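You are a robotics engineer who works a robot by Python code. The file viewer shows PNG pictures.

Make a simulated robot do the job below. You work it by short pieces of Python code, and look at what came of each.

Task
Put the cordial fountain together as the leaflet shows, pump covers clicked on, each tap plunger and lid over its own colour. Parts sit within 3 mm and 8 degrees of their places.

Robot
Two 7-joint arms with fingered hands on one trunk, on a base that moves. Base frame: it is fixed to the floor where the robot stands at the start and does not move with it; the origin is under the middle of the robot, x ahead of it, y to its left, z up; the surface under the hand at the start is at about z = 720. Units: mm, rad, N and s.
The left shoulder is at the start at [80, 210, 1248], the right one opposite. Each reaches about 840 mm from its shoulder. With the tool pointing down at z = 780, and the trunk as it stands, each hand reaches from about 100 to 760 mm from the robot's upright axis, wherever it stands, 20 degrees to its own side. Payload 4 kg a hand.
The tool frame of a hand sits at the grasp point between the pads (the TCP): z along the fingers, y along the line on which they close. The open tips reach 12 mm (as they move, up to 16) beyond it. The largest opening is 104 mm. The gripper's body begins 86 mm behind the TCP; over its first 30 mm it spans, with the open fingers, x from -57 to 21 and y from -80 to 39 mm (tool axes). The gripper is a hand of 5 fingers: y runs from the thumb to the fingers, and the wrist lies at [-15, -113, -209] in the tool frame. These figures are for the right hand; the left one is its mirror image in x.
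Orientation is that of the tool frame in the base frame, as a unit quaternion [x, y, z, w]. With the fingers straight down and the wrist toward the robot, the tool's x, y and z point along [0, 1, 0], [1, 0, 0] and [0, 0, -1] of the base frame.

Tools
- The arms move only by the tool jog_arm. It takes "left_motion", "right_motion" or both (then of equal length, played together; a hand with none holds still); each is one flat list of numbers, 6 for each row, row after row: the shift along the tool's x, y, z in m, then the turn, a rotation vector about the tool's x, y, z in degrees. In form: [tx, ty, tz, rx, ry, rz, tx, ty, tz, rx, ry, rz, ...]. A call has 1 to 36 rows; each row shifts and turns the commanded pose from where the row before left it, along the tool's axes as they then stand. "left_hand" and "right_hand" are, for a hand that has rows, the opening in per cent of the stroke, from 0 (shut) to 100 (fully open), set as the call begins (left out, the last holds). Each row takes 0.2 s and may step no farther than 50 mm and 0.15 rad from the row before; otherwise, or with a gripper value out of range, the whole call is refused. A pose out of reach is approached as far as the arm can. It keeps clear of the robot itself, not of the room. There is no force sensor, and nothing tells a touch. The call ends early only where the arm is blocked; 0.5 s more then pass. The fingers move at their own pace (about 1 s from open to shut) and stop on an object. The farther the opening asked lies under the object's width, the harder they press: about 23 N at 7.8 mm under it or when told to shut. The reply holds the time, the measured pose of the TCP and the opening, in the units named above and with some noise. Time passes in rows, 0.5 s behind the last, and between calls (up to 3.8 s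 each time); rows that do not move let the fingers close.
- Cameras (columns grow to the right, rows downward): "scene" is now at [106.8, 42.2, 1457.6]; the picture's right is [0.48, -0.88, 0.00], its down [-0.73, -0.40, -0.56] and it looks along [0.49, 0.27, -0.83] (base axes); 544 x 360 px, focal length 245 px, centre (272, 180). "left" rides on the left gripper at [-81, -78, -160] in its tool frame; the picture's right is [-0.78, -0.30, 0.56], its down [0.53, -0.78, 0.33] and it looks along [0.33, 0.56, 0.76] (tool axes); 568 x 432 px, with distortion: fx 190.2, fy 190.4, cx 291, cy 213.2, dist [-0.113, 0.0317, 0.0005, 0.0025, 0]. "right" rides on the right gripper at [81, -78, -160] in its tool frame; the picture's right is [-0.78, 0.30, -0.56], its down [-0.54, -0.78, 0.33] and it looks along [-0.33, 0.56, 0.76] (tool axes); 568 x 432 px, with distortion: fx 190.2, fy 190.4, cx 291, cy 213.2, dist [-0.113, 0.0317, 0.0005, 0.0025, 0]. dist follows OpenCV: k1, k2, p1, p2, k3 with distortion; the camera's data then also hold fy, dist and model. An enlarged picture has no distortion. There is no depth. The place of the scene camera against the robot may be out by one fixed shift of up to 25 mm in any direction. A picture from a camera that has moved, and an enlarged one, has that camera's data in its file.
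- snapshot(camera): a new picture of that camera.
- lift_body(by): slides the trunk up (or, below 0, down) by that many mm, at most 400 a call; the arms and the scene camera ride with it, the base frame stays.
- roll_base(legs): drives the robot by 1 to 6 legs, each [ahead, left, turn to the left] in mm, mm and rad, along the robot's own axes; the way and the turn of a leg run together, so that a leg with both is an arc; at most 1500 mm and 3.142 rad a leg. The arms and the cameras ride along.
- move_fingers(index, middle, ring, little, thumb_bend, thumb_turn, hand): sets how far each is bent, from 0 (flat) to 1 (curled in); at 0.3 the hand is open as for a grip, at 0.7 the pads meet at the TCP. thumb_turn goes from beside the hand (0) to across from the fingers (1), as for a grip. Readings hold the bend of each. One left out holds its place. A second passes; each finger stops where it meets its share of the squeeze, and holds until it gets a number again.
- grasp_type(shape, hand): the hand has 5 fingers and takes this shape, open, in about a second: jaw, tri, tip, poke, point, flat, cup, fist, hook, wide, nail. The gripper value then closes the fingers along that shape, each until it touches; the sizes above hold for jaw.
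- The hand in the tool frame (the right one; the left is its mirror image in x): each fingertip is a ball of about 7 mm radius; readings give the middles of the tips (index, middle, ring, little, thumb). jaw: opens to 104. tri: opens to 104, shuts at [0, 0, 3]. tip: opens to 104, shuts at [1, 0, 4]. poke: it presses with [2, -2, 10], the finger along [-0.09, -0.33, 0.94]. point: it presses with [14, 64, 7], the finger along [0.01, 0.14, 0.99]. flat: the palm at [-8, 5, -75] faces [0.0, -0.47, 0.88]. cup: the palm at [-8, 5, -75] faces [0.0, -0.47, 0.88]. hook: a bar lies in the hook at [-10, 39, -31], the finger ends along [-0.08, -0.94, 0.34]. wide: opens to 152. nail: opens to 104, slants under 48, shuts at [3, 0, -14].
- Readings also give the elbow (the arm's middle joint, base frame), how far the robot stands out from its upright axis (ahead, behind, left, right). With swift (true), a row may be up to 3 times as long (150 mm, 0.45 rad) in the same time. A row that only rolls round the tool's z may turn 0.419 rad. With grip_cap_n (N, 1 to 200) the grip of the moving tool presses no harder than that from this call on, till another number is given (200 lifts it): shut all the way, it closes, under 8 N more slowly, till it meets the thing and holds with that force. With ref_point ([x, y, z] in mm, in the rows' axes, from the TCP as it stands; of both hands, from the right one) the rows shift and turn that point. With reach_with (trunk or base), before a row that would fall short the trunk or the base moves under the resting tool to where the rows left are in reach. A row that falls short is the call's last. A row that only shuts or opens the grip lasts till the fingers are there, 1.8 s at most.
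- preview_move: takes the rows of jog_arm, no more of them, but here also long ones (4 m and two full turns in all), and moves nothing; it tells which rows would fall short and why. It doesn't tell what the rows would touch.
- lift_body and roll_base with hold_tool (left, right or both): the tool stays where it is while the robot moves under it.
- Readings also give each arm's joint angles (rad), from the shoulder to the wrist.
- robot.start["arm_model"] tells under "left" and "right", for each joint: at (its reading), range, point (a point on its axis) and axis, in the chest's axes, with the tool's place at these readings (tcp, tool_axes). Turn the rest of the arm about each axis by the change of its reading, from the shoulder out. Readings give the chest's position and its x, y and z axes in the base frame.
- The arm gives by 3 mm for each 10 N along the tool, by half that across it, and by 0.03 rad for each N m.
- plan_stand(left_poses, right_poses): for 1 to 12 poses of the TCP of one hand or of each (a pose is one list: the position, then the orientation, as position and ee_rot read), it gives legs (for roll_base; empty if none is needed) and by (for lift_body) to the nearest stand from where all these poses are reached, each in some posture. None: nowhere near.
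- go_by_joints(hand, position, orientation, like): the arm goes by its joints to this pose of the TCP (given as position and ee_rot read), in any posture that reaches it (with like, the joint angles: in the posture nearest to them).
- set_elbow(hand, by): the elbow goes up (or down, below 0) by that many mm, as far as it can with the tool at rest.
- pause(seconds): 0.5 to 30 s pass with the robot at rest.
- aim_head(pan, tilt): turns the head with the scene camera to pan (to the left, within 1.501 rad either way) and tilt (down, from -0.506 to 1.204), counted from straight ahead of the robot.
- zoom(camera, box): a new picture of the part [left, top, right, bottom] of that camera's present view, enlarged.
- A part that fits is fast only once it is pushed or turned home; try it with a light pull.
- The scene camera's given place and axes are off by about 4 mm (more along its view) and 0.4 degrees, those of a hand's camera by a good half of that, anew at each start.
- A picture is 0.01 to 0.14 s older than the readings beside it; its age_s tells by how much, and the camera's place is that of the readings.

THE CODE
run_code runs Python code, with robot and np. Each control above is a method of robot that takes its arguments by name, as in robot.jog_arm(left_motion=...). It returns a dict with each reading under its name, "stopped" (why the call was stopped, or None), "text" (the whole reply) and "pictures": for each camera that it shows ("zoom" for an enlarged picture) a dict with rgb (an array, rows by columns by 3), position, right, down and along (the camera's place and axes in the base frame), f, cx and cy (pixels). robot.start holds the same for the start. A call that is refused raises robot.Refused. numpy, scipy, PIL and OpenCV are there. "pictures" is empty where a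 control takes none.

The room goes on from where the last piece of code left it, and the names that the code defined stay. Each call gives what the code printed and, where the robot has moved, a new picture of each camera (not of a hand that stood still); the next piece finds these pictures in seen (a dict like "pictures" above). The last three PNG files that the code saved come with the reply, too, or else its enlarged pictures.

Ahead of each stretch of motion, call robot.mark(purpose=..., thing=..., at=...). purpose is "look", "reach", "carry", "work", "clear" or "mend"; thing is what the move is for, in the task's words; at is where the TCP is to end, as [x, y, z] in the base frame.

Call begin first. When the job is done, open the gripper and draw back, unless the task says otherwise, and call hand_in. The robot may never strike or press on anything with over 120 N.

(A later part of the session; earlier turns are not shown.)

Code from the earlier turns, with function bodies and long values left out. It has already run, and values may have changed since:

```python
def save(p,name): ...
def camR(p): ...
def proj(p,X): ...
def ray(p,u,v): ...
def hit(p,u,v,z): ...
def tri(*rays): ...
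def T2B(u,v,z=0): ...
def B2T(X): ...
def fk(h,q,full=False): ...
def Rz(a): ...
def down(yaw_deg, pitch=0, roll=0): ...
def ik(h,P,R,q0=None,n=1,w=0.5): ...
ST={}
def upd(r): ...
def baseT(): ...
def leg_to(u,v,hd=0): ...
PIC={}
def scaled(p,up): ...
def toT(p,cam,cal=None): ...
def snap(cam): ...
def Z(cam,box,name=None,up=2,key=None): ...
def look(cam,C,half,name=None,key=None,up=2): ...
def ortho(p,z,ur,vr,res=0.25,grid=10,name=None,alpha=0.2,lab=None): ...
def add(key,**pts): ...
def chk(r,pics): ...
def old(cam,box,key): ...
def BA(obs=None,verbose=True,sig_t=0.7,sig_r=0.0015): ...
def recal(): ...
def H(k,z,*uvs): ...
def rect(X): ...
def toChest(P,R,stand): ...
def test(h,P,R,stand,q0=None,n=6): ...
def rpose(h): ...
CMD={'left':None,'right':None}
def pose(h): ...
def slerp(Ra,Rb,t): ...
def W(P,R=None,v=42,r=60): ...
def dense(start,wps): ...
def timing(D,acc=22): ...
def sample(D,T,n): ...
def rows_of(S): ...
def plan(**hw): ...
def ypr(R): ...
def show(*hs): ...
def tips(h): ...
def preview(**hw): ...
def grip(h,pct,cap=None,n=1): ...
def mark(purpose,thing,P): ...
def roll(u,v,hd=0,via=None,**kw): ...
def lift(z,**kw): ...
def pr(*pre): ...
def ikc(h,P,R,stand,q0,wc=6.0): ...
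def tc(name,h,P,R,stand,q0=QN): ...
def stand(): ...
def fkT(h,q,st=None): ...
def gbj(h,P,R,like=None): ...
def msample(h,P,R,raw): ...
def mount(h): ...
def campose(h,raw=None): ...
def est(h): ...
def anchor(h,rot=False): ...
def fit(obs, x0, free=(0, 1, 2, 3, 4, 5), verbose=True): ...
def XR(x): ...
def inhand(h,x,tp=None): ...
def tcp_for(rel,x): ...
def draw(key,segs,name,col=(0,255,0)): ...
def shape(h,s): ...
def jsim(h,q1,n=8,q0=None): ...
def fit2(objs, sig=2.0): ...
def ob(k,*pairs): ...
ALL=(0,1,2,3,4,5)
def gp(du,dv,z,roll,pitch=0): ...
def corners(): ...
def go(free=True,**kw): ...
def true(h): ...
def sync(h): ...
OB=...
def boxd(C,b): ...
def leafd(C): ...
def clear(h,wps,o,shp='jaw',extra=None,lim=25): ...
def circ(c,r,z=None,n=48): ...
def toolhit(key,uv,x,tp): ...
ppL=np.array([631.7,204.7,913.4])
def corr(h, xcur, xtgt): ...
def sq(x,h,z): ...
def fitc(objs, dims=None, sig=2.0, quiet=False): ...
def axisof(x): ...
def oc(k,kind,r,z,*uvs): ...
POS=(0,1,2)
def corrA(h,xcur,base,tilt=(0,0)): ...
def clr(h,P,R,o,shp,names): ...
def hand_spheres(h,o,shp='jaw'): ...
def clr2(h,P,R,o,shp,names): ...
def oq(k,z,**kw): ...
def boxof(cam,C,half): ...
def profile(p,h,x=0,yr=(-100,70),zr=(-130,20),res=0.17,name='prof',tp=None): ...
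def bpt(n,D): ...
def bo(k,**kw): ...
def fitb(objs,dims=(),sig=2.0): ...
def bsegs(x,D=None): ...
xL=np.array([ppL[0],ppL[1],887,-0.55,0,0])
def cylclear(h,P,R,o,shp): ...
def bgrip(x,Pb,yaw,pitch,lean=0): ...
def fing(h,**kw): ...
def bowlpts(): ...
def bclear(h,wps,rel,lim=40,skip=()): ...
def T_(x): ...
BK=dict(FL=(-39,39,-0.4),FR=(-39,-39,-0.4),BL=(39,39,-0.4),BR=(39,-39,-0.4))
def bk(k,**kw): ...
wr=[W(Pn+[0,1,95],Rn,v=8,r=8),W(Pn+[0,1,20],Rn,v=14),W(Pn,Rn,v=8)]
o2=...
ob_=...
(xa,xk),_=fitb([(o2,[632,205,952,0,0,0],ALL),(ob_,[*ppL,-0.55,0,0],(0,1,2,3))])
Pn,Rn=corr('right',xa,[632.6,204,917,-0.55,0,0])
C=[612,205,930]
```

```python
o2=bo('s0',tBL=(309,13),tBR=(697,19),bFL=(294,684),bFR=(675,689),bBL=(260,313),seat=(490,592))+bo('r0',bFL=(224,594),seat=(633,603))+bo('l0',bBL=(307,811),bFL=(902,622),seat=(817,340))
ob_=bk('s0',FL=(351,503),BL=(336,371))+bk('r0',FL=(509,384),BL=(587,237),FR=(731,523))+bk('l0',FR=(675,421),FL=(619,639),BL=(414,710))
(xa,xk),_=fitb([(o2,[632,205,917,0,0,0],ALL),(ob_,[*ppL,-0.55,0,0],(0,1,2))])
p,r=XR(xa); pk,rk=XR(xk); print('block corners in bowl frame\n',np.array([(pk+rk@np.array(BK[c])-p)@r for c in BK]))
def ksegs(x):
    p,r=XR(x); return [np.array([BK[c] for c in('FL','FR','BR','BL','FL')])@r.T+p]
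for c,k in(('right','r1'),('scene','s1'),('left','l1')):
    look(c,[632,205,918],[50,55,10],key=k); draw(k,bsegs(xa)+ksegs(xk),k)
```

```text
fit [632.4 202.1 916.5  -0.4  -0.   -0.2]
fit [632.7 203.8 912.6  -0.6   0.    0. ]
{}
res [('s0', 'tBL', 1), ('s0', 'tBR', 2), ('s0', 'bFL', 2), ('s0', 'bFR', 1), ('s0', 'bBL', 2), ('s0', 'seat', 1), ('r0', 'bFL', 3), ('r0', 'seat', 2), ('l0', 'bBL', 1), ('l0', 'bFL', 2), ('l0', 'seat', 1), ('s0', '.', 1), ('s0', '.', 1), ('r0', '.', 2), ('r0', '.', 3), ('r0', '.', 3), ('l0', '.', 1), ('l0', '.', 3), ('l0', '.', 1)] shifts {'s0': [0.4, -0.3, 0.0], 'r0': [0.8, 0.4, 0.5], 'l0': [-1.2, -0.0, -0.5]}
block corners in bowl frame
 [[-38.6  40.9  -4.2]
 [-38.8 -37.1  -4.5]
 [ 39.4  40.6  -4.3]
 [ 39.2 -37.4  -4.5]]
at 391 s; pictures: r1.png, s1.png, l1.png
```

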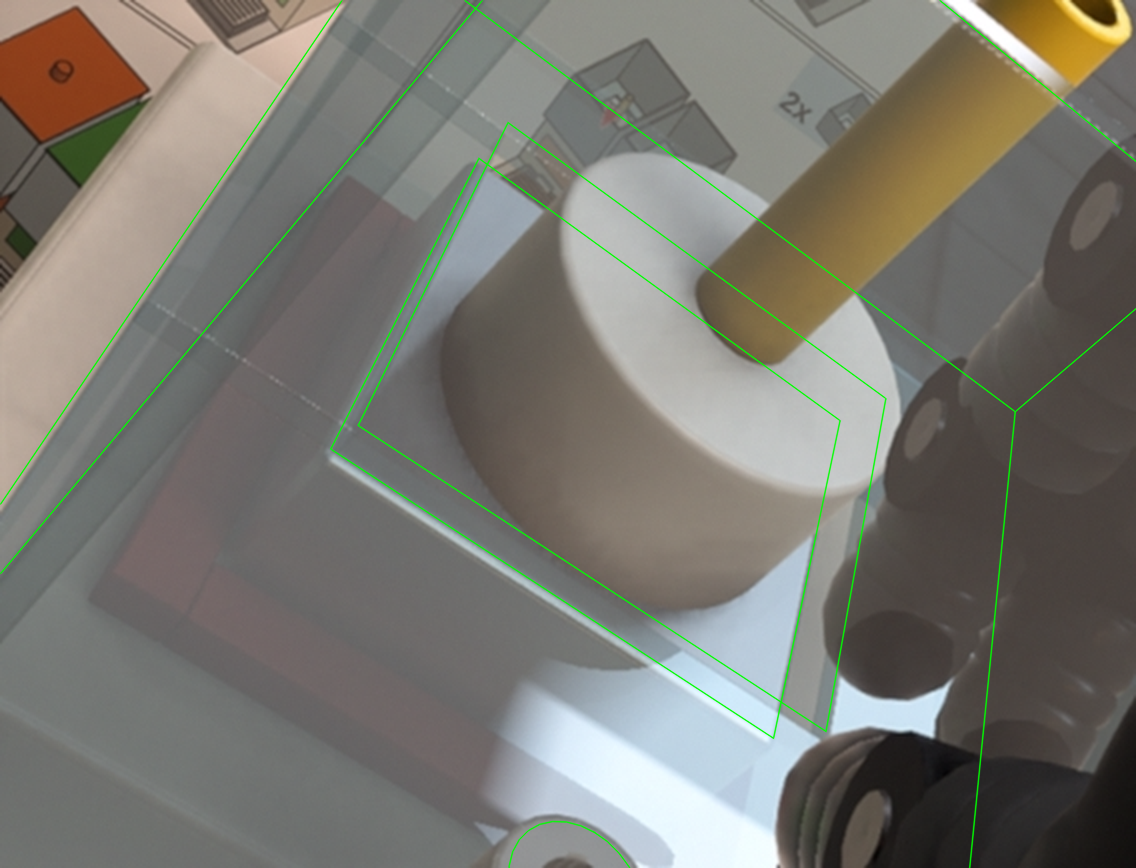

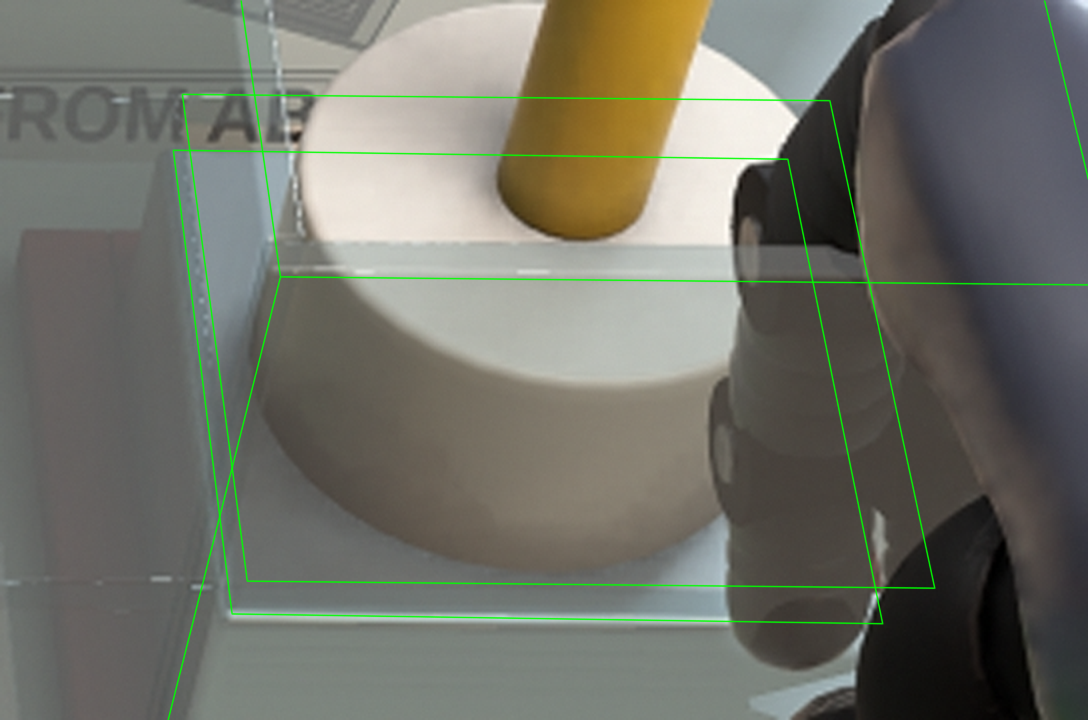

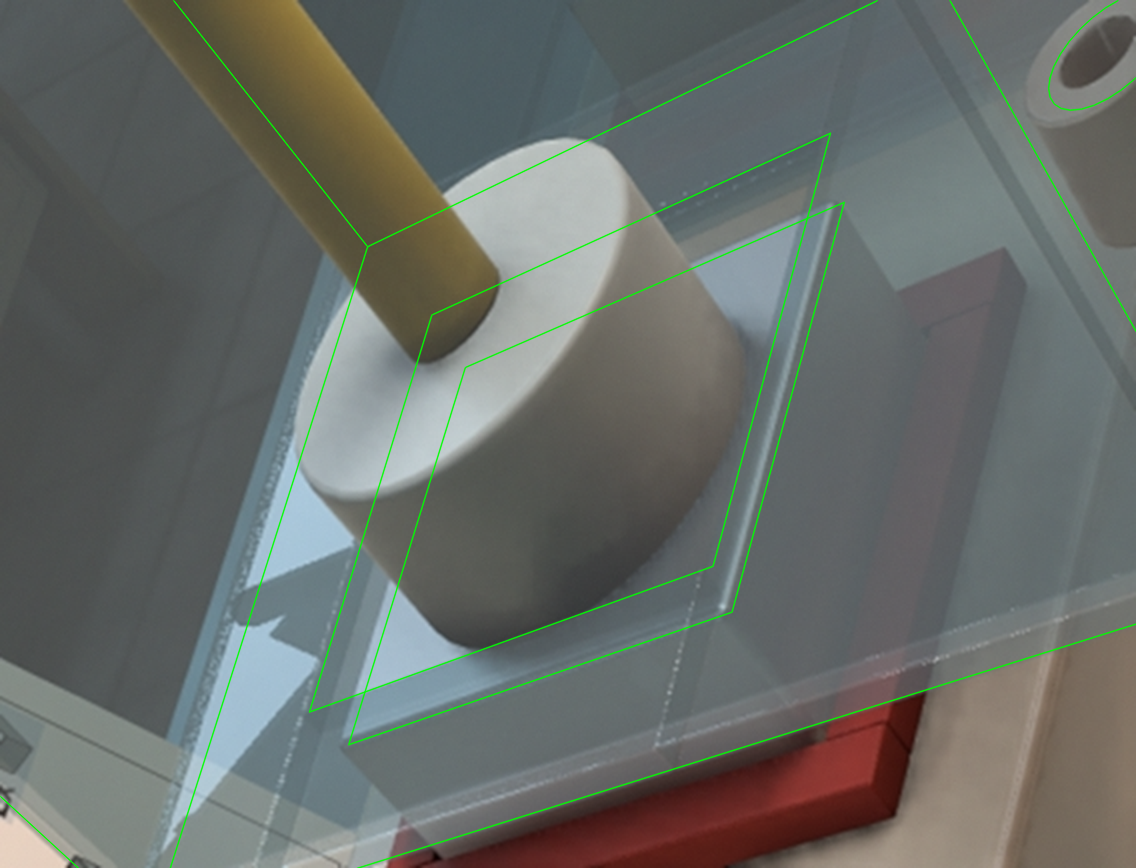

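```python
P,R=CMD['right']; Pn=P+[0.3,1.7,0]
go(right=[W(Pn+[0,0,-1],R,v=1.2),W(Pn+[0,0,-7],R,v=2),W(Pn+[0,0,-17],R,v=3.3)],free=False); print(ST['right_fingertips'])
C=[612,205,920]
look('scene',[600,205,972],[110,80,80],'s0'); look('right',C,[100,72,35],'r0'); look('left',C,[100,72,35],'l0')
```

```text
8 rows: every row is in reach
right P [501.6 210.2 995.1] ypr [  1.6 -22.8  -2.7] open 2.5 | read-cmd [ 0.3  0.7 -0.4] [-0.3  0.1 -0.1] elbow [ 91. 132. 953.] q [0.99, 0.22, -1.12, 2.12, -0.02, -1.18, 0.2]
t 393.4 chest z 1246.8 stopped None
   cam-cmd right [ 0.3 -0.9  0.4]
[[7.0, 7.2, -0.2], [-9.7, 5.8, 2.4], [-28.2, 18.1, 0.5], [-42.8, 19.6, -12.1], [0.7, -9.3, 2.8]]
at 393 s; pictures: scene, right, s0.png, r0.png, l0.png
```

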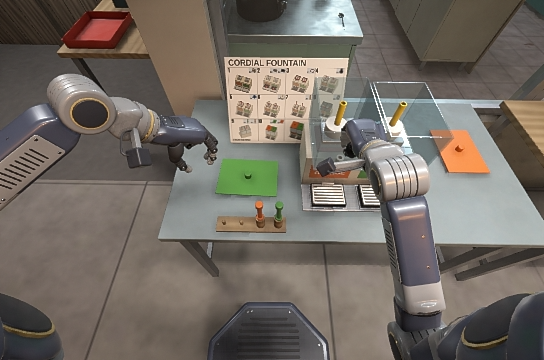

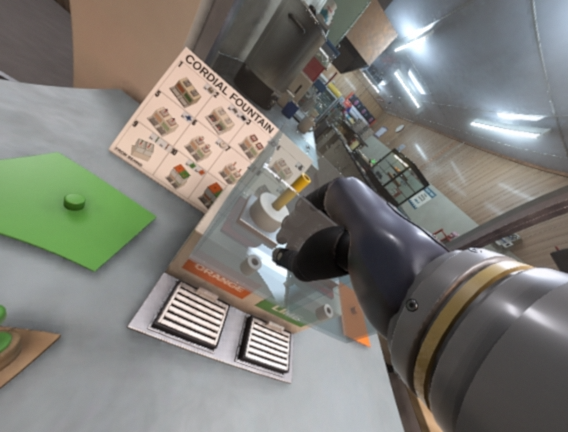

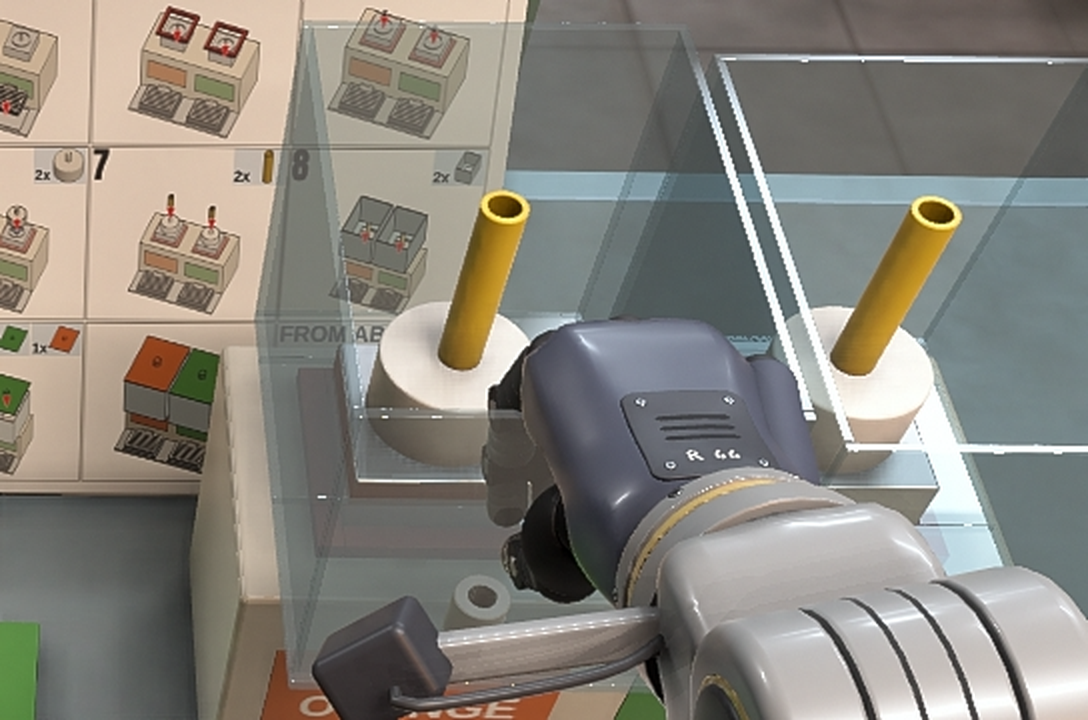

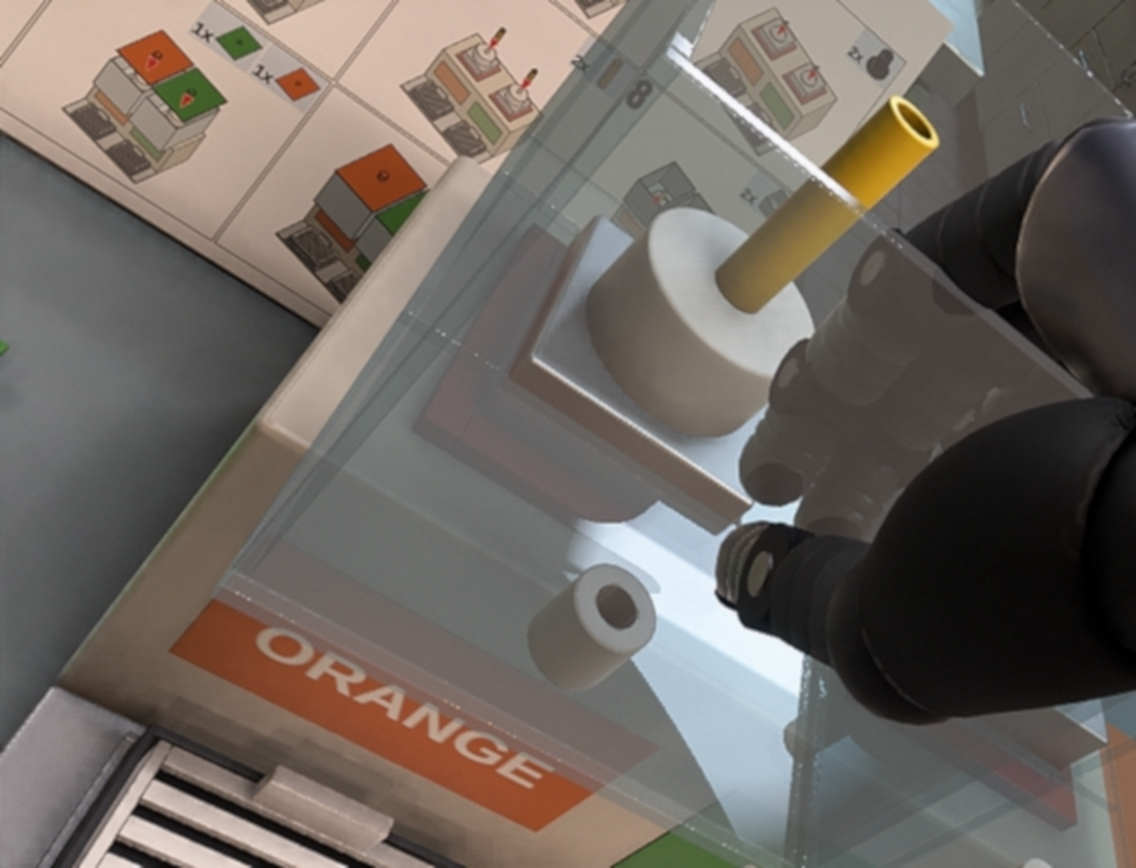

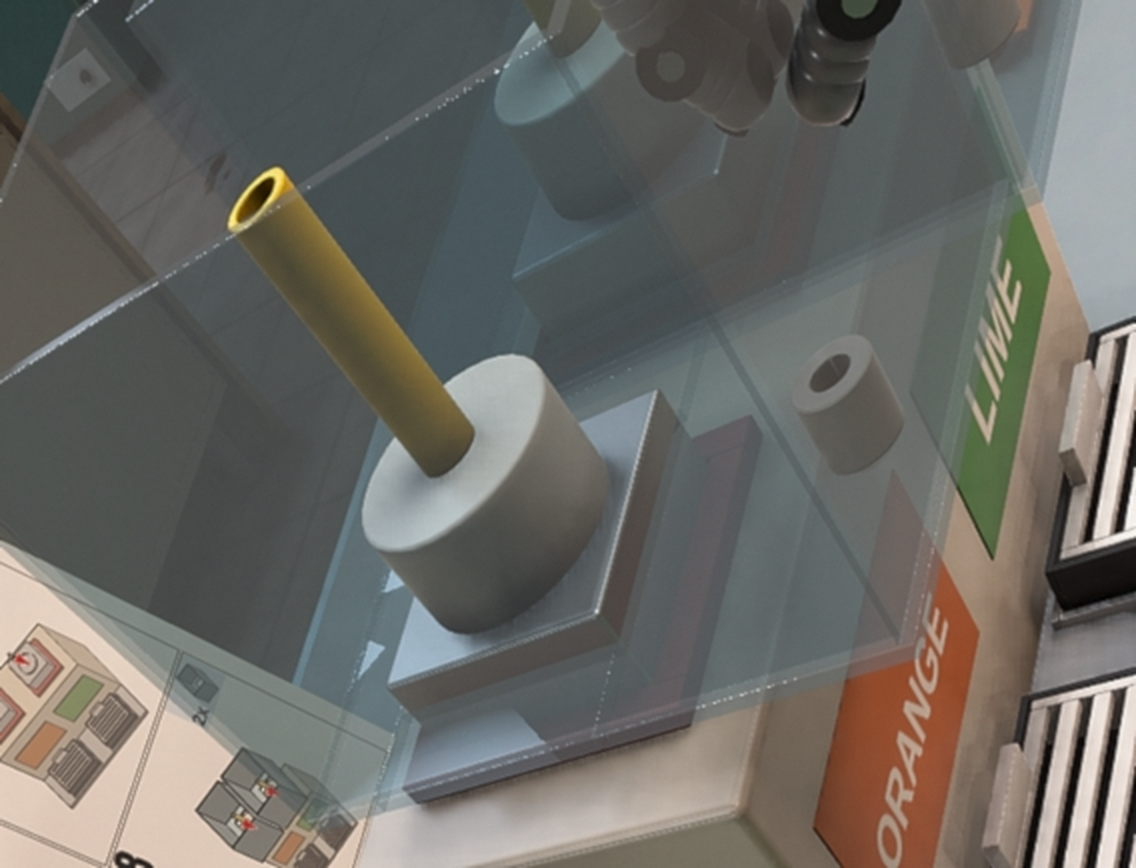

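```python
o2=bo('s0',tBL=(302,21),tBR=(686,26),bFL=(289,686),bBL=(256,316),seat=(482,597))+bo('r0',bFL=(209,596),seat=(615,606))+bo('l0',bBL=(314,828),bFL=(914,658),seat=(831,372))
ob_=bk('s0',FL=(357,480),BL=(340,346))+bk('r0',FL=(530,356),BL=(600,215),FR=(753,503))+bk('l0',FR=(658,390),FL=(599,613),BL=(388,685))
(xa,xk),_=fitb([(o2,[632,205,900,0,0,0],ALL),(ob_,[*ppL,-0.55,0,0],(0,1,2))])
p,r=XR(xa); pk,rk=XR(xk); print('block corners in bowl frame\n',np.array([(pk+rk@np.array(BK[c])-p)@r for c in BK]))
Pn,Rn=corr('right',xa,[xk[0],xk[1],xk[2]-25.5,-0.55,0,0]); print(Pn-CMD['right'][0],ypr(Rn))
```

```text
fit [633.9 203.2 899.8  -0.6  -0.1  -0.6]
fit [633.2 203.8 912.9  -0.6   0.    0. ]
{}
res [('s0', 'tBL', 2), ('s0', 'tBR', 2), ('s0', 'bFL', 1), ('s0', 'bBL', 1), ('s0', 'seat', 1), ('r0', 'bFL', 3), ('r0', 'seat', 1), ('l0', 'bBL', 1), ('l0', 'bFL', 3), ('l0', 'seat', 2), ('s0', '.', 0), ('s0', '.', 1), ('r0', '.', 1), ('r0', '.', 2), ('r0', '.', 3), ('l0', '.', 1), ('l0', '.', 2), ('l0', '.', 0)] shifts {'s0': [0.0, -0.8, 1.1], 'r0': [0.8, 0.5, -1.1], 'l0': [-0.9, 0.3, 0.0]}
block corners in bowl frame
 [[-39.7  39.5  13.1]
 [-39.6 -38.5  12.3]
 [ 38.3  39.5  12.9]
 [ 38.4 -38.5  12.2]]
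[ -0.6  -0.4 -12.2] [  1.4 -22.9  -1.8]
at 393 s; pictures: none, as the robot has not moved
```

```python
go(right=[W(Pn+[0,0.3,3],Rn,v=3,r=3),W(Pn+[0,0.3,-2],Rn,v=1.7)],free=False); print(ST['right_fingertips'])
C=[612,205,912]
look('scene',[600,205,962],[110,80,80],'s0'); look('right',C,[100,72,35],'r0'); look('left',C,[100,72,35],'l0')
```

```text
7 rows: every row is in reach
right P [499.  208.7 982.2] ypr [  1.4 -23.1  -2.2] open 2.4 | read-cmd [-1.7 -0.6  0.9] [-0.4 -0.2 -0.2] elbow [ 77. 152. 948.] q [1.04, 0.13, -1.12, 2.1, -0.03, -1.12, 0.13]
t 395.3 chest z 1246.9 stopped None
   cam-cmd right [-1.2 -0.5  1.5]
[[7.0, 7.2, -0.2], [-9.7, 5.8, 2.4], [-28.2, 18.1, 0.5], [-42.8, 19.6, -12.1], [0.7, -9.3, 2.8]]
at 395 s; pictures: scene, right, s0.png, r0.png, l0.png
```

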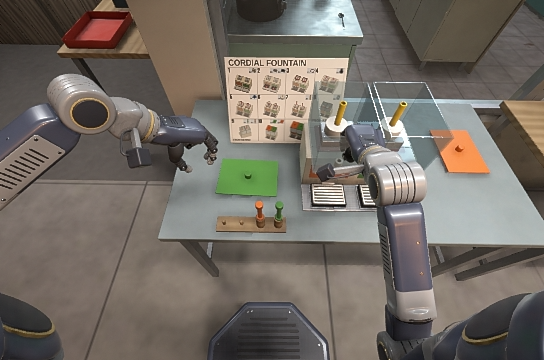

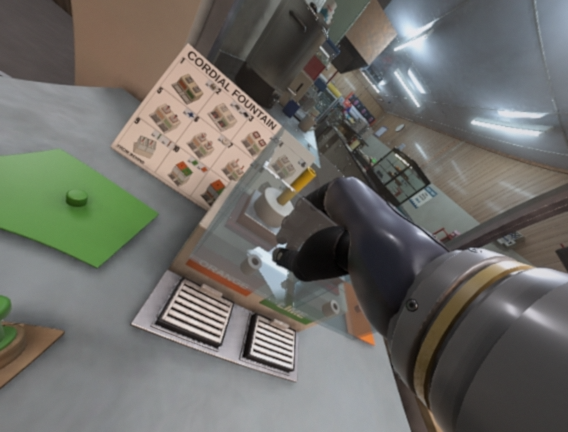

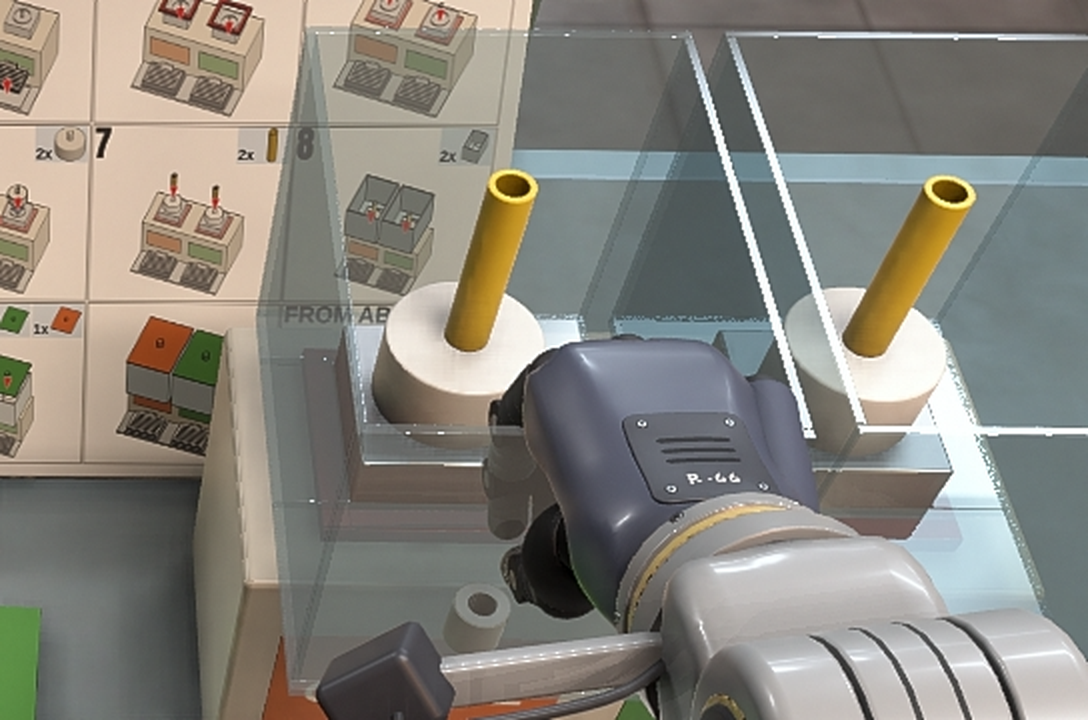

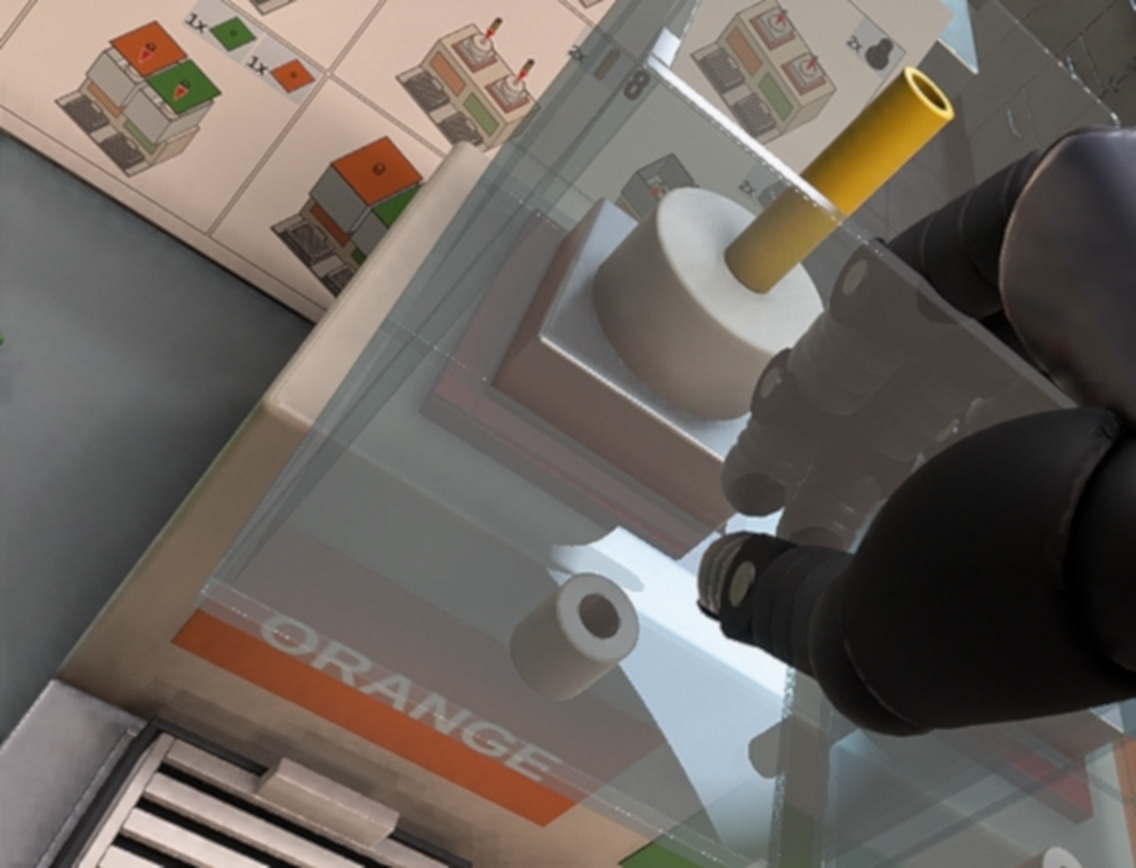

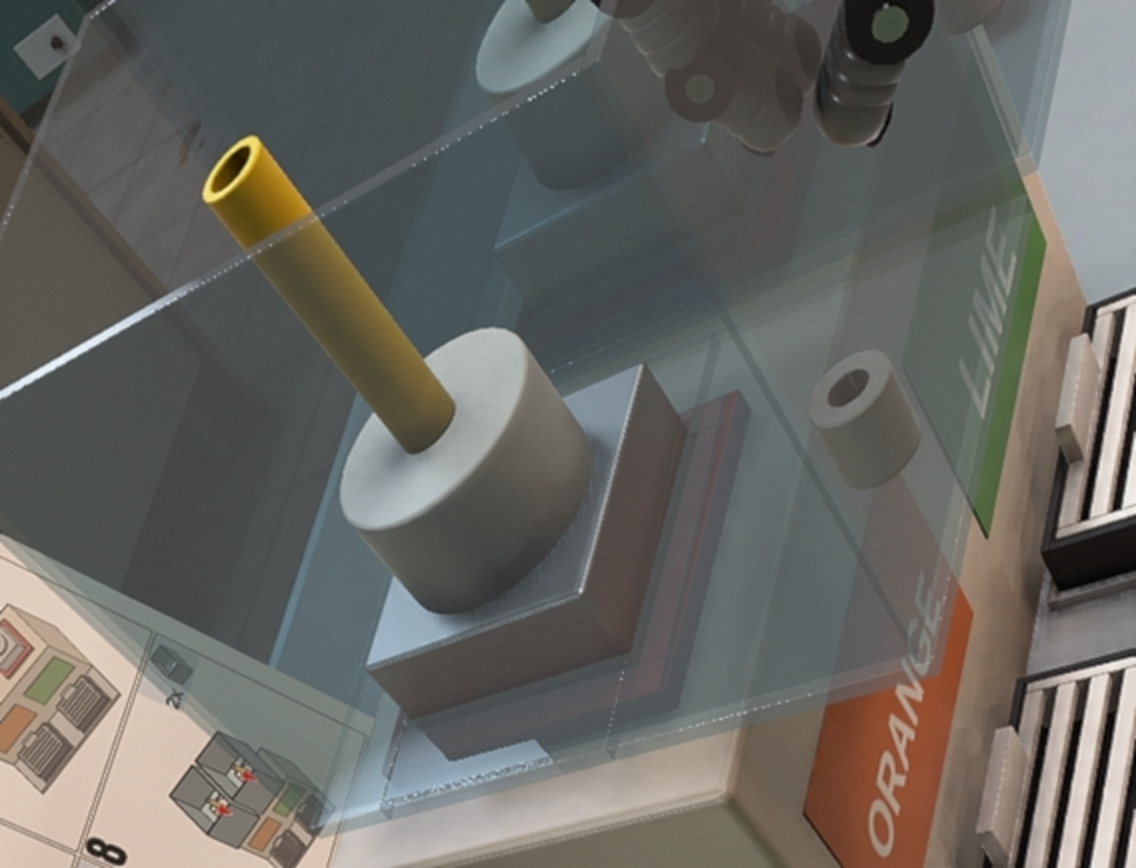

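```python
P,R=CMD['right']
mark('clear','clear bowl on the orange side',P+[0,0,85])
fing('right',index=0.57,middle=0.57,thumb_bend=0.55,ring=0.57,little=0.57)
look('scene',[600,125,962],[110,160,80],'s0')
save(PIC['plO_l'],'a.png'); look('scene',[409,400,795],[25,50,72],'pl_s')
```

```text
[0.56, 0.56, 0.56, 0.56, 0.54, 1.0] [[6.6, 24.6, 4.3], [-11.1, 25.3, 3.7], [-27.5, 26.2, -0.3], [-41.8, 28.0, -11.8], [-3.5, -27.2, 2.3]] None
at 397 s; pictures: scene, right, s0.png, a.png, pl_s.png
```

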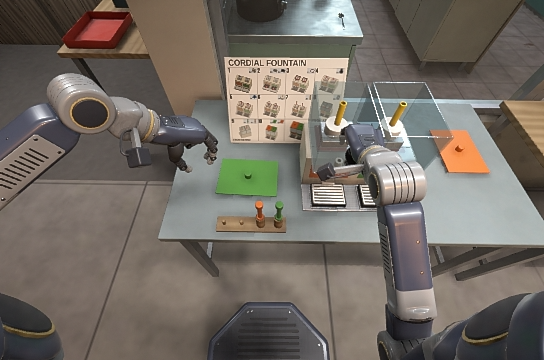

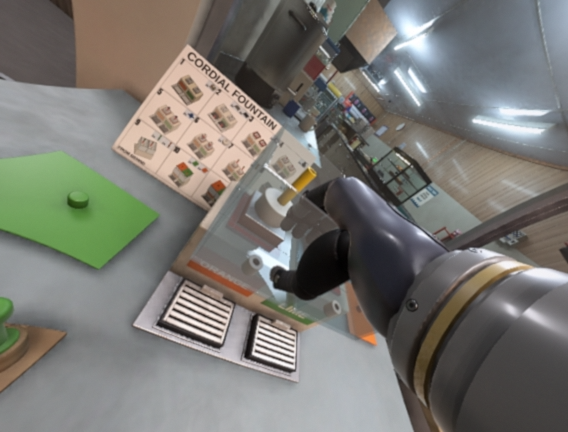

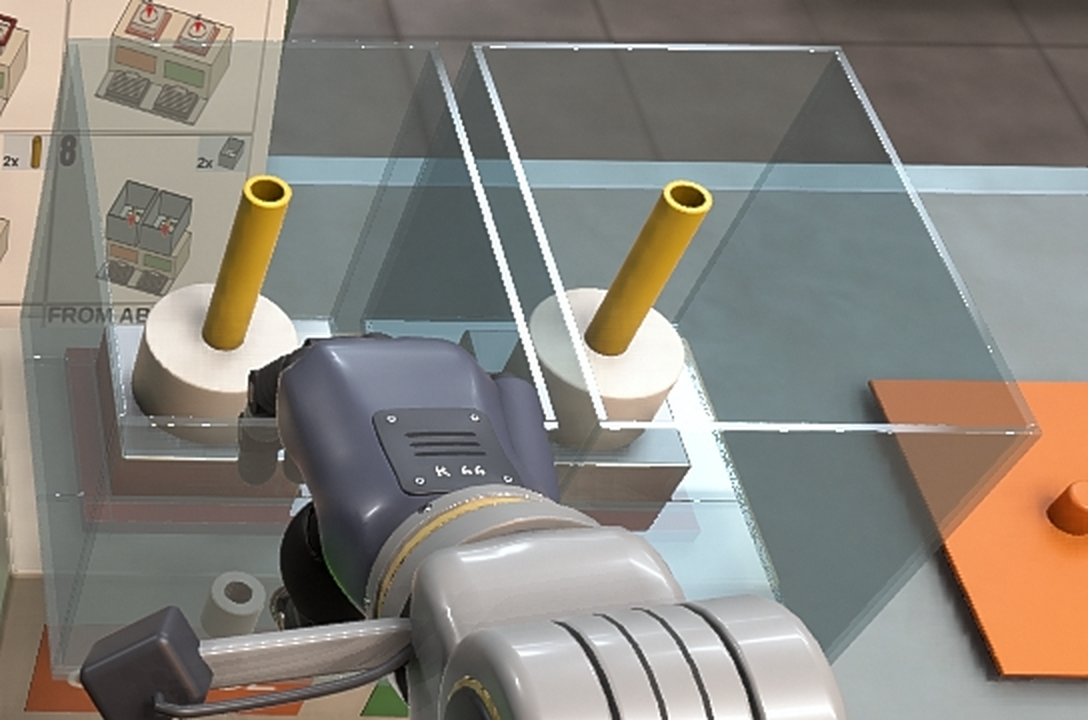

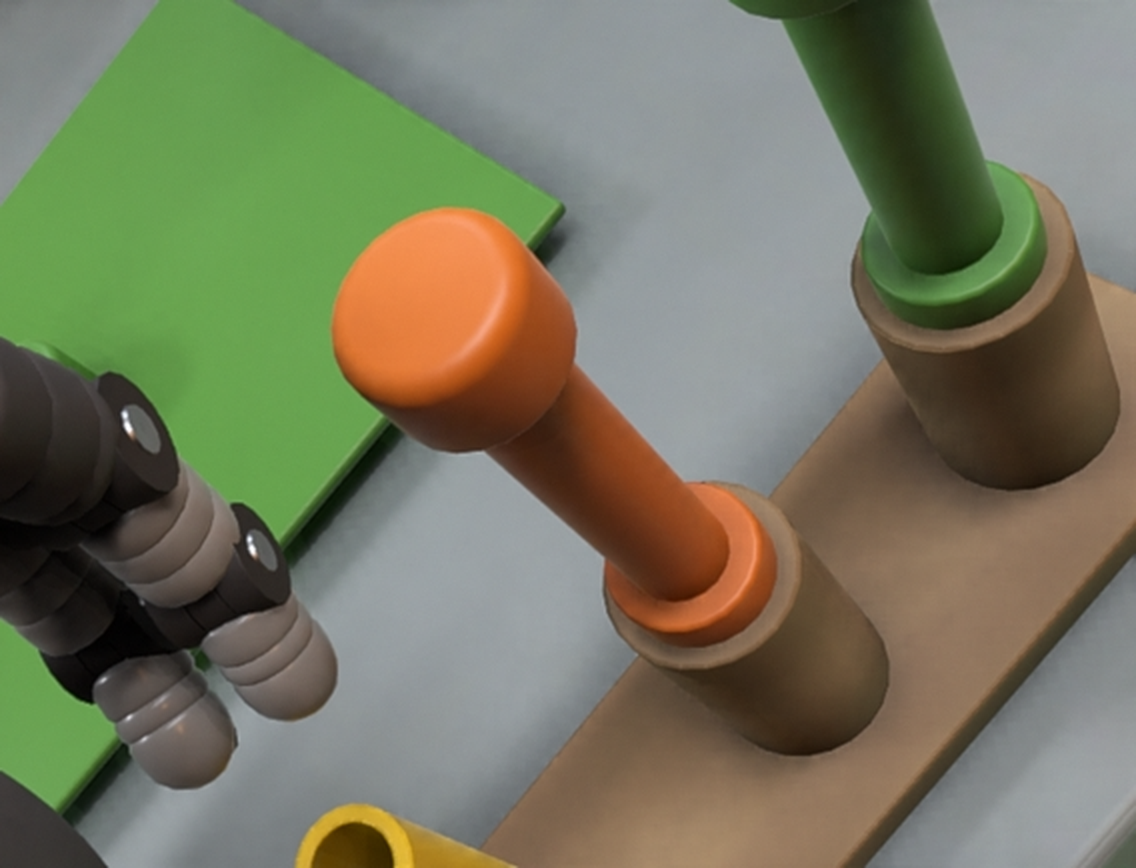

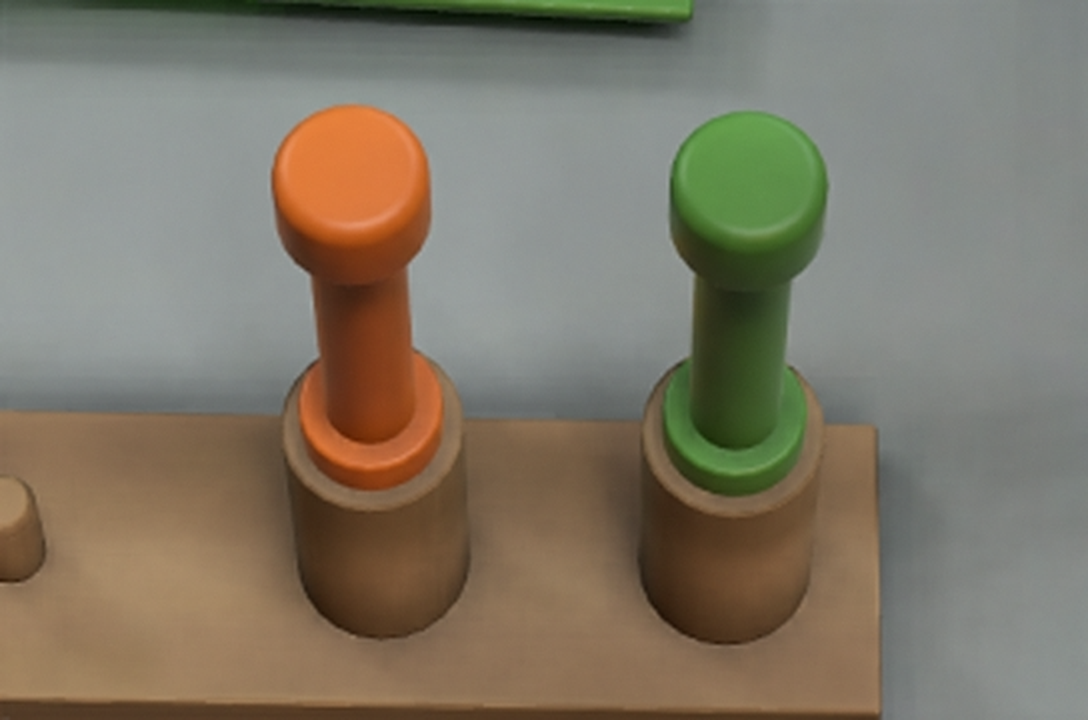

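```python
k='plO_l'
oO=oc(k,'c','rc',0,(695,646),(660,638),(740,630),(776,572))+oc(k,'c','rs','hc',(680,600),(729,552),(715,585))+oc(k,'s','rs',0,(540,500),(640,435),(690,487),(600,552))+oc(k,'c','rh','zh0',(470,452),(577,335),(545,410),(425,441))+oc(k,'c','rh','zh1',(333,325),(450,208),(380,240))+oc(k,'s','rh','zh0',(370,400),(545,268))+oc(k,'c','rk',0,(690,669),(760,640),(799,570))+oc(k,'c','rk','zk',(805,754),(889,675),(865,732))
k='pl_s'
oO+=oc(k,'c','rc',0,(372,490),(330,477),(415,476))+oc(k,'c','rs','hc',(372,443),(340,430),(403,430))+oc(k,'s','rs',0,(316,310),(325,390),(410,300),(413,390))+oc(k,'c','rh','zh0',(355,285),(305,268),(405,268))+oc(k,'c','rh','zh1',(351,105),(300,125),(403,125))+oc(k,'s','rh','zh0',(273,195),(431,195))+oc(k,'c','rk',0,(372,512),(320,494),(430,491))+oc(k,'c','rk','zk',(385,637),(325,615),(445,614))
oG=oc(k,'c','rc',0,(735,495),(693,481),(778,481))+oc(k,'c','rs','hc',(737,449),(705,436),(768,436))+oc(k,'s','rs',0,(695,310),(693,390),(789,310),(783,390))+oc(k,'c','rh','zh0',(745,291),(695,272),(797,272))+oc(k,'c','rh','zh1',(750,111),(698,131),(802,131))+oc(k,'s','rh','zh0',(670,200),(828,195))+oc(k,'c','rk',0,(733,518),(680,499),(790,497))+oc(k,'c','rk','zk',(725,644),(665,620),(785,621))
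k='plO_l'
oG+=oc(k,'c','rc',0,(945,329),(905,320),(1000,313),(1046,240))+oc(k,'c','rs','hc',(940,274),(1002,222),(985,256))+oc(k,'s','rs',0,(820,95),(870,200),(950,50),(985,155))+oc(k,'c','rk',0,(945,351),(1030,320),(1075,240))+oc(k,'c','rk','zk',(1020,489),(1119,400),(1090,462))
(xO,xG),PD=fitc([(oO,[409,426.5,775,0,0],POS),(oG,[409,371.5,775,0,0],POS)],dict(rc=13,hc=6,rs=8,rh=13,zh0=70,zh1=86,rk=16,zk=-45))
```

```text
fit [408.6 426.2 780.5   0.    0. ]
fit [407.9 371.3 780.9   0.    0. ]
dims {'rc': 10.5, 'hc': 8.7, 'rs': 6.8, 'rh': 10.8, 'zh0': 71.2, 'zh1': 83.2, 'rk': 13.7, 'zk': -51.4} res [0, 0, 1, 0, 1, 0, 2, 1, 1, 1, 1, 2, 1, 0, 2, 1, 0, 0, 0, 1, 1, 4, 2, 1, 0, 2, 0, 0, 0, 0, 2, 0, 0, 1, 0, 3, 0, 1, 1, 1, 1, 2, 1, 0, 3, 0, 1, 1, 1, 1, 1, 1, 0, 0, 1, 1, 0, 2, 0, 1, 0, 0, 3, 1, 2, 0, 1, 0, 2, 1, 1, 1, 1, 0, 1, 2, 1, 0, 1, 1, 1, 0, 0, 3, 1, 1, 0, 1, 1, 2, 1] shifts {'plO_l': [-0.1, 0.8, 0.0], 'pl_s': [0.1, -0.8, -0.0]}
at 397 s; pictures: none, as the robot has not moved
```

```python
OB['bowlL']=[[496,131,887],[703,279,1037]]
P,R=CMD['right']
Rg=down(-40); Pg=xO[:3]+[0,0,77]-Rg@[0,0,3.5]
wr=[W(P+[3,0,12],R,v=8),W(P+[2,0,82],R,v=25),W([440,140,1065],down(15,-12)),W([385,-10,1005],down(45))]
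wl=[W(Pg+[0,10,80],Rg),W(Pg+[0,0,35],Rg,v=25)]
clear('left',wl,44,'tri')
tc('pick','left',Pg,Rg,stand()); q=tc('over','left',[523,205,1175],down(-85),stand()); tc('place','left',[523,205,993],down(-85),stand(),q)
go(right=wr[:2])
mark('reach','orange tap plunger',Pg)
go(right=wr[2:],left=wl,lg=42,rg=42)
look('left',xO[:3]+[0,0,55],[22,22,45],'l0'); look('scene',xO[:3]+[0,0,60],[30,30,55],'s0'); look('right',[523,205,912],[25,25,25],'r0')
```

```text
near plO 25 at [409.0, 426.0, 896.0] part [9.0, 29.0, 4.0]
pick err 0.0 [0.42, 0.09, -0.84, 1.86, 0.24, -1.3, -0.26] margin 0.70 elbow [ 83. 627. 947.]
over err 0.1 [-0.3, 1.62, -0.91, 0.67, 1.41, -1.46, -0.56] margin 0.55 elbow [ 367.  535. 1249.]
place err 0.0 [-0.24, 1.26, -1.0, 0.79, 1.32, -1.19, -0.64] margin 0.76 elbow [ 354.  558. 1145.]
6 rows: every row is in reach
right P [ 499.9  209.3 1063.6] ypr [  1.1 -23.   -1.8] open 38.2 | read-cmd [-2.8 -0.1  0.3] [ 0.  -0.2 -0.3] elbow [159.  75. 983.] q [0.83, 0.54, -1.0, 2.19, 0.13, -1.45, 0.39]
t 398.6 chest z 1247.9 stopped None
   cam-cmd right [-2.6 -0.3  1.4]
9 rows: every row is in reach
left P [407.  426.3 893.4] ypr [-40.4  -0.   -0.2] open 43.2 | read-cmd [-1.6  0.2 -2.6] [-0.1  0.1 -0.4] elbow [ 233.  790. 1070.] q [0.78, 0.92, -1.76, 1.92, 0.58, -1.07, 0.55]
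right P [ 387.3  -12.3 1004.8] ypr [45.2  0.1 -0.1] open 43.2 | read-cmd [ 2.3 -2.3 -0.2] [-0.2 -0.   0.2] elbow [  88.  -20. 1034.] q [1.45, 0.83, -0.81, 1.64, 1.31, -1.82, -0.92]
t 401.5 chest z 1249.1 stopped None
   cam-cmd left [-0.7 -0.1 -1. ]
   cam-cmd right [ 1.3 -2.4  0.1]
at 402 s; pictures: scene, right, left, l0.png, s0.png, r0.png
```

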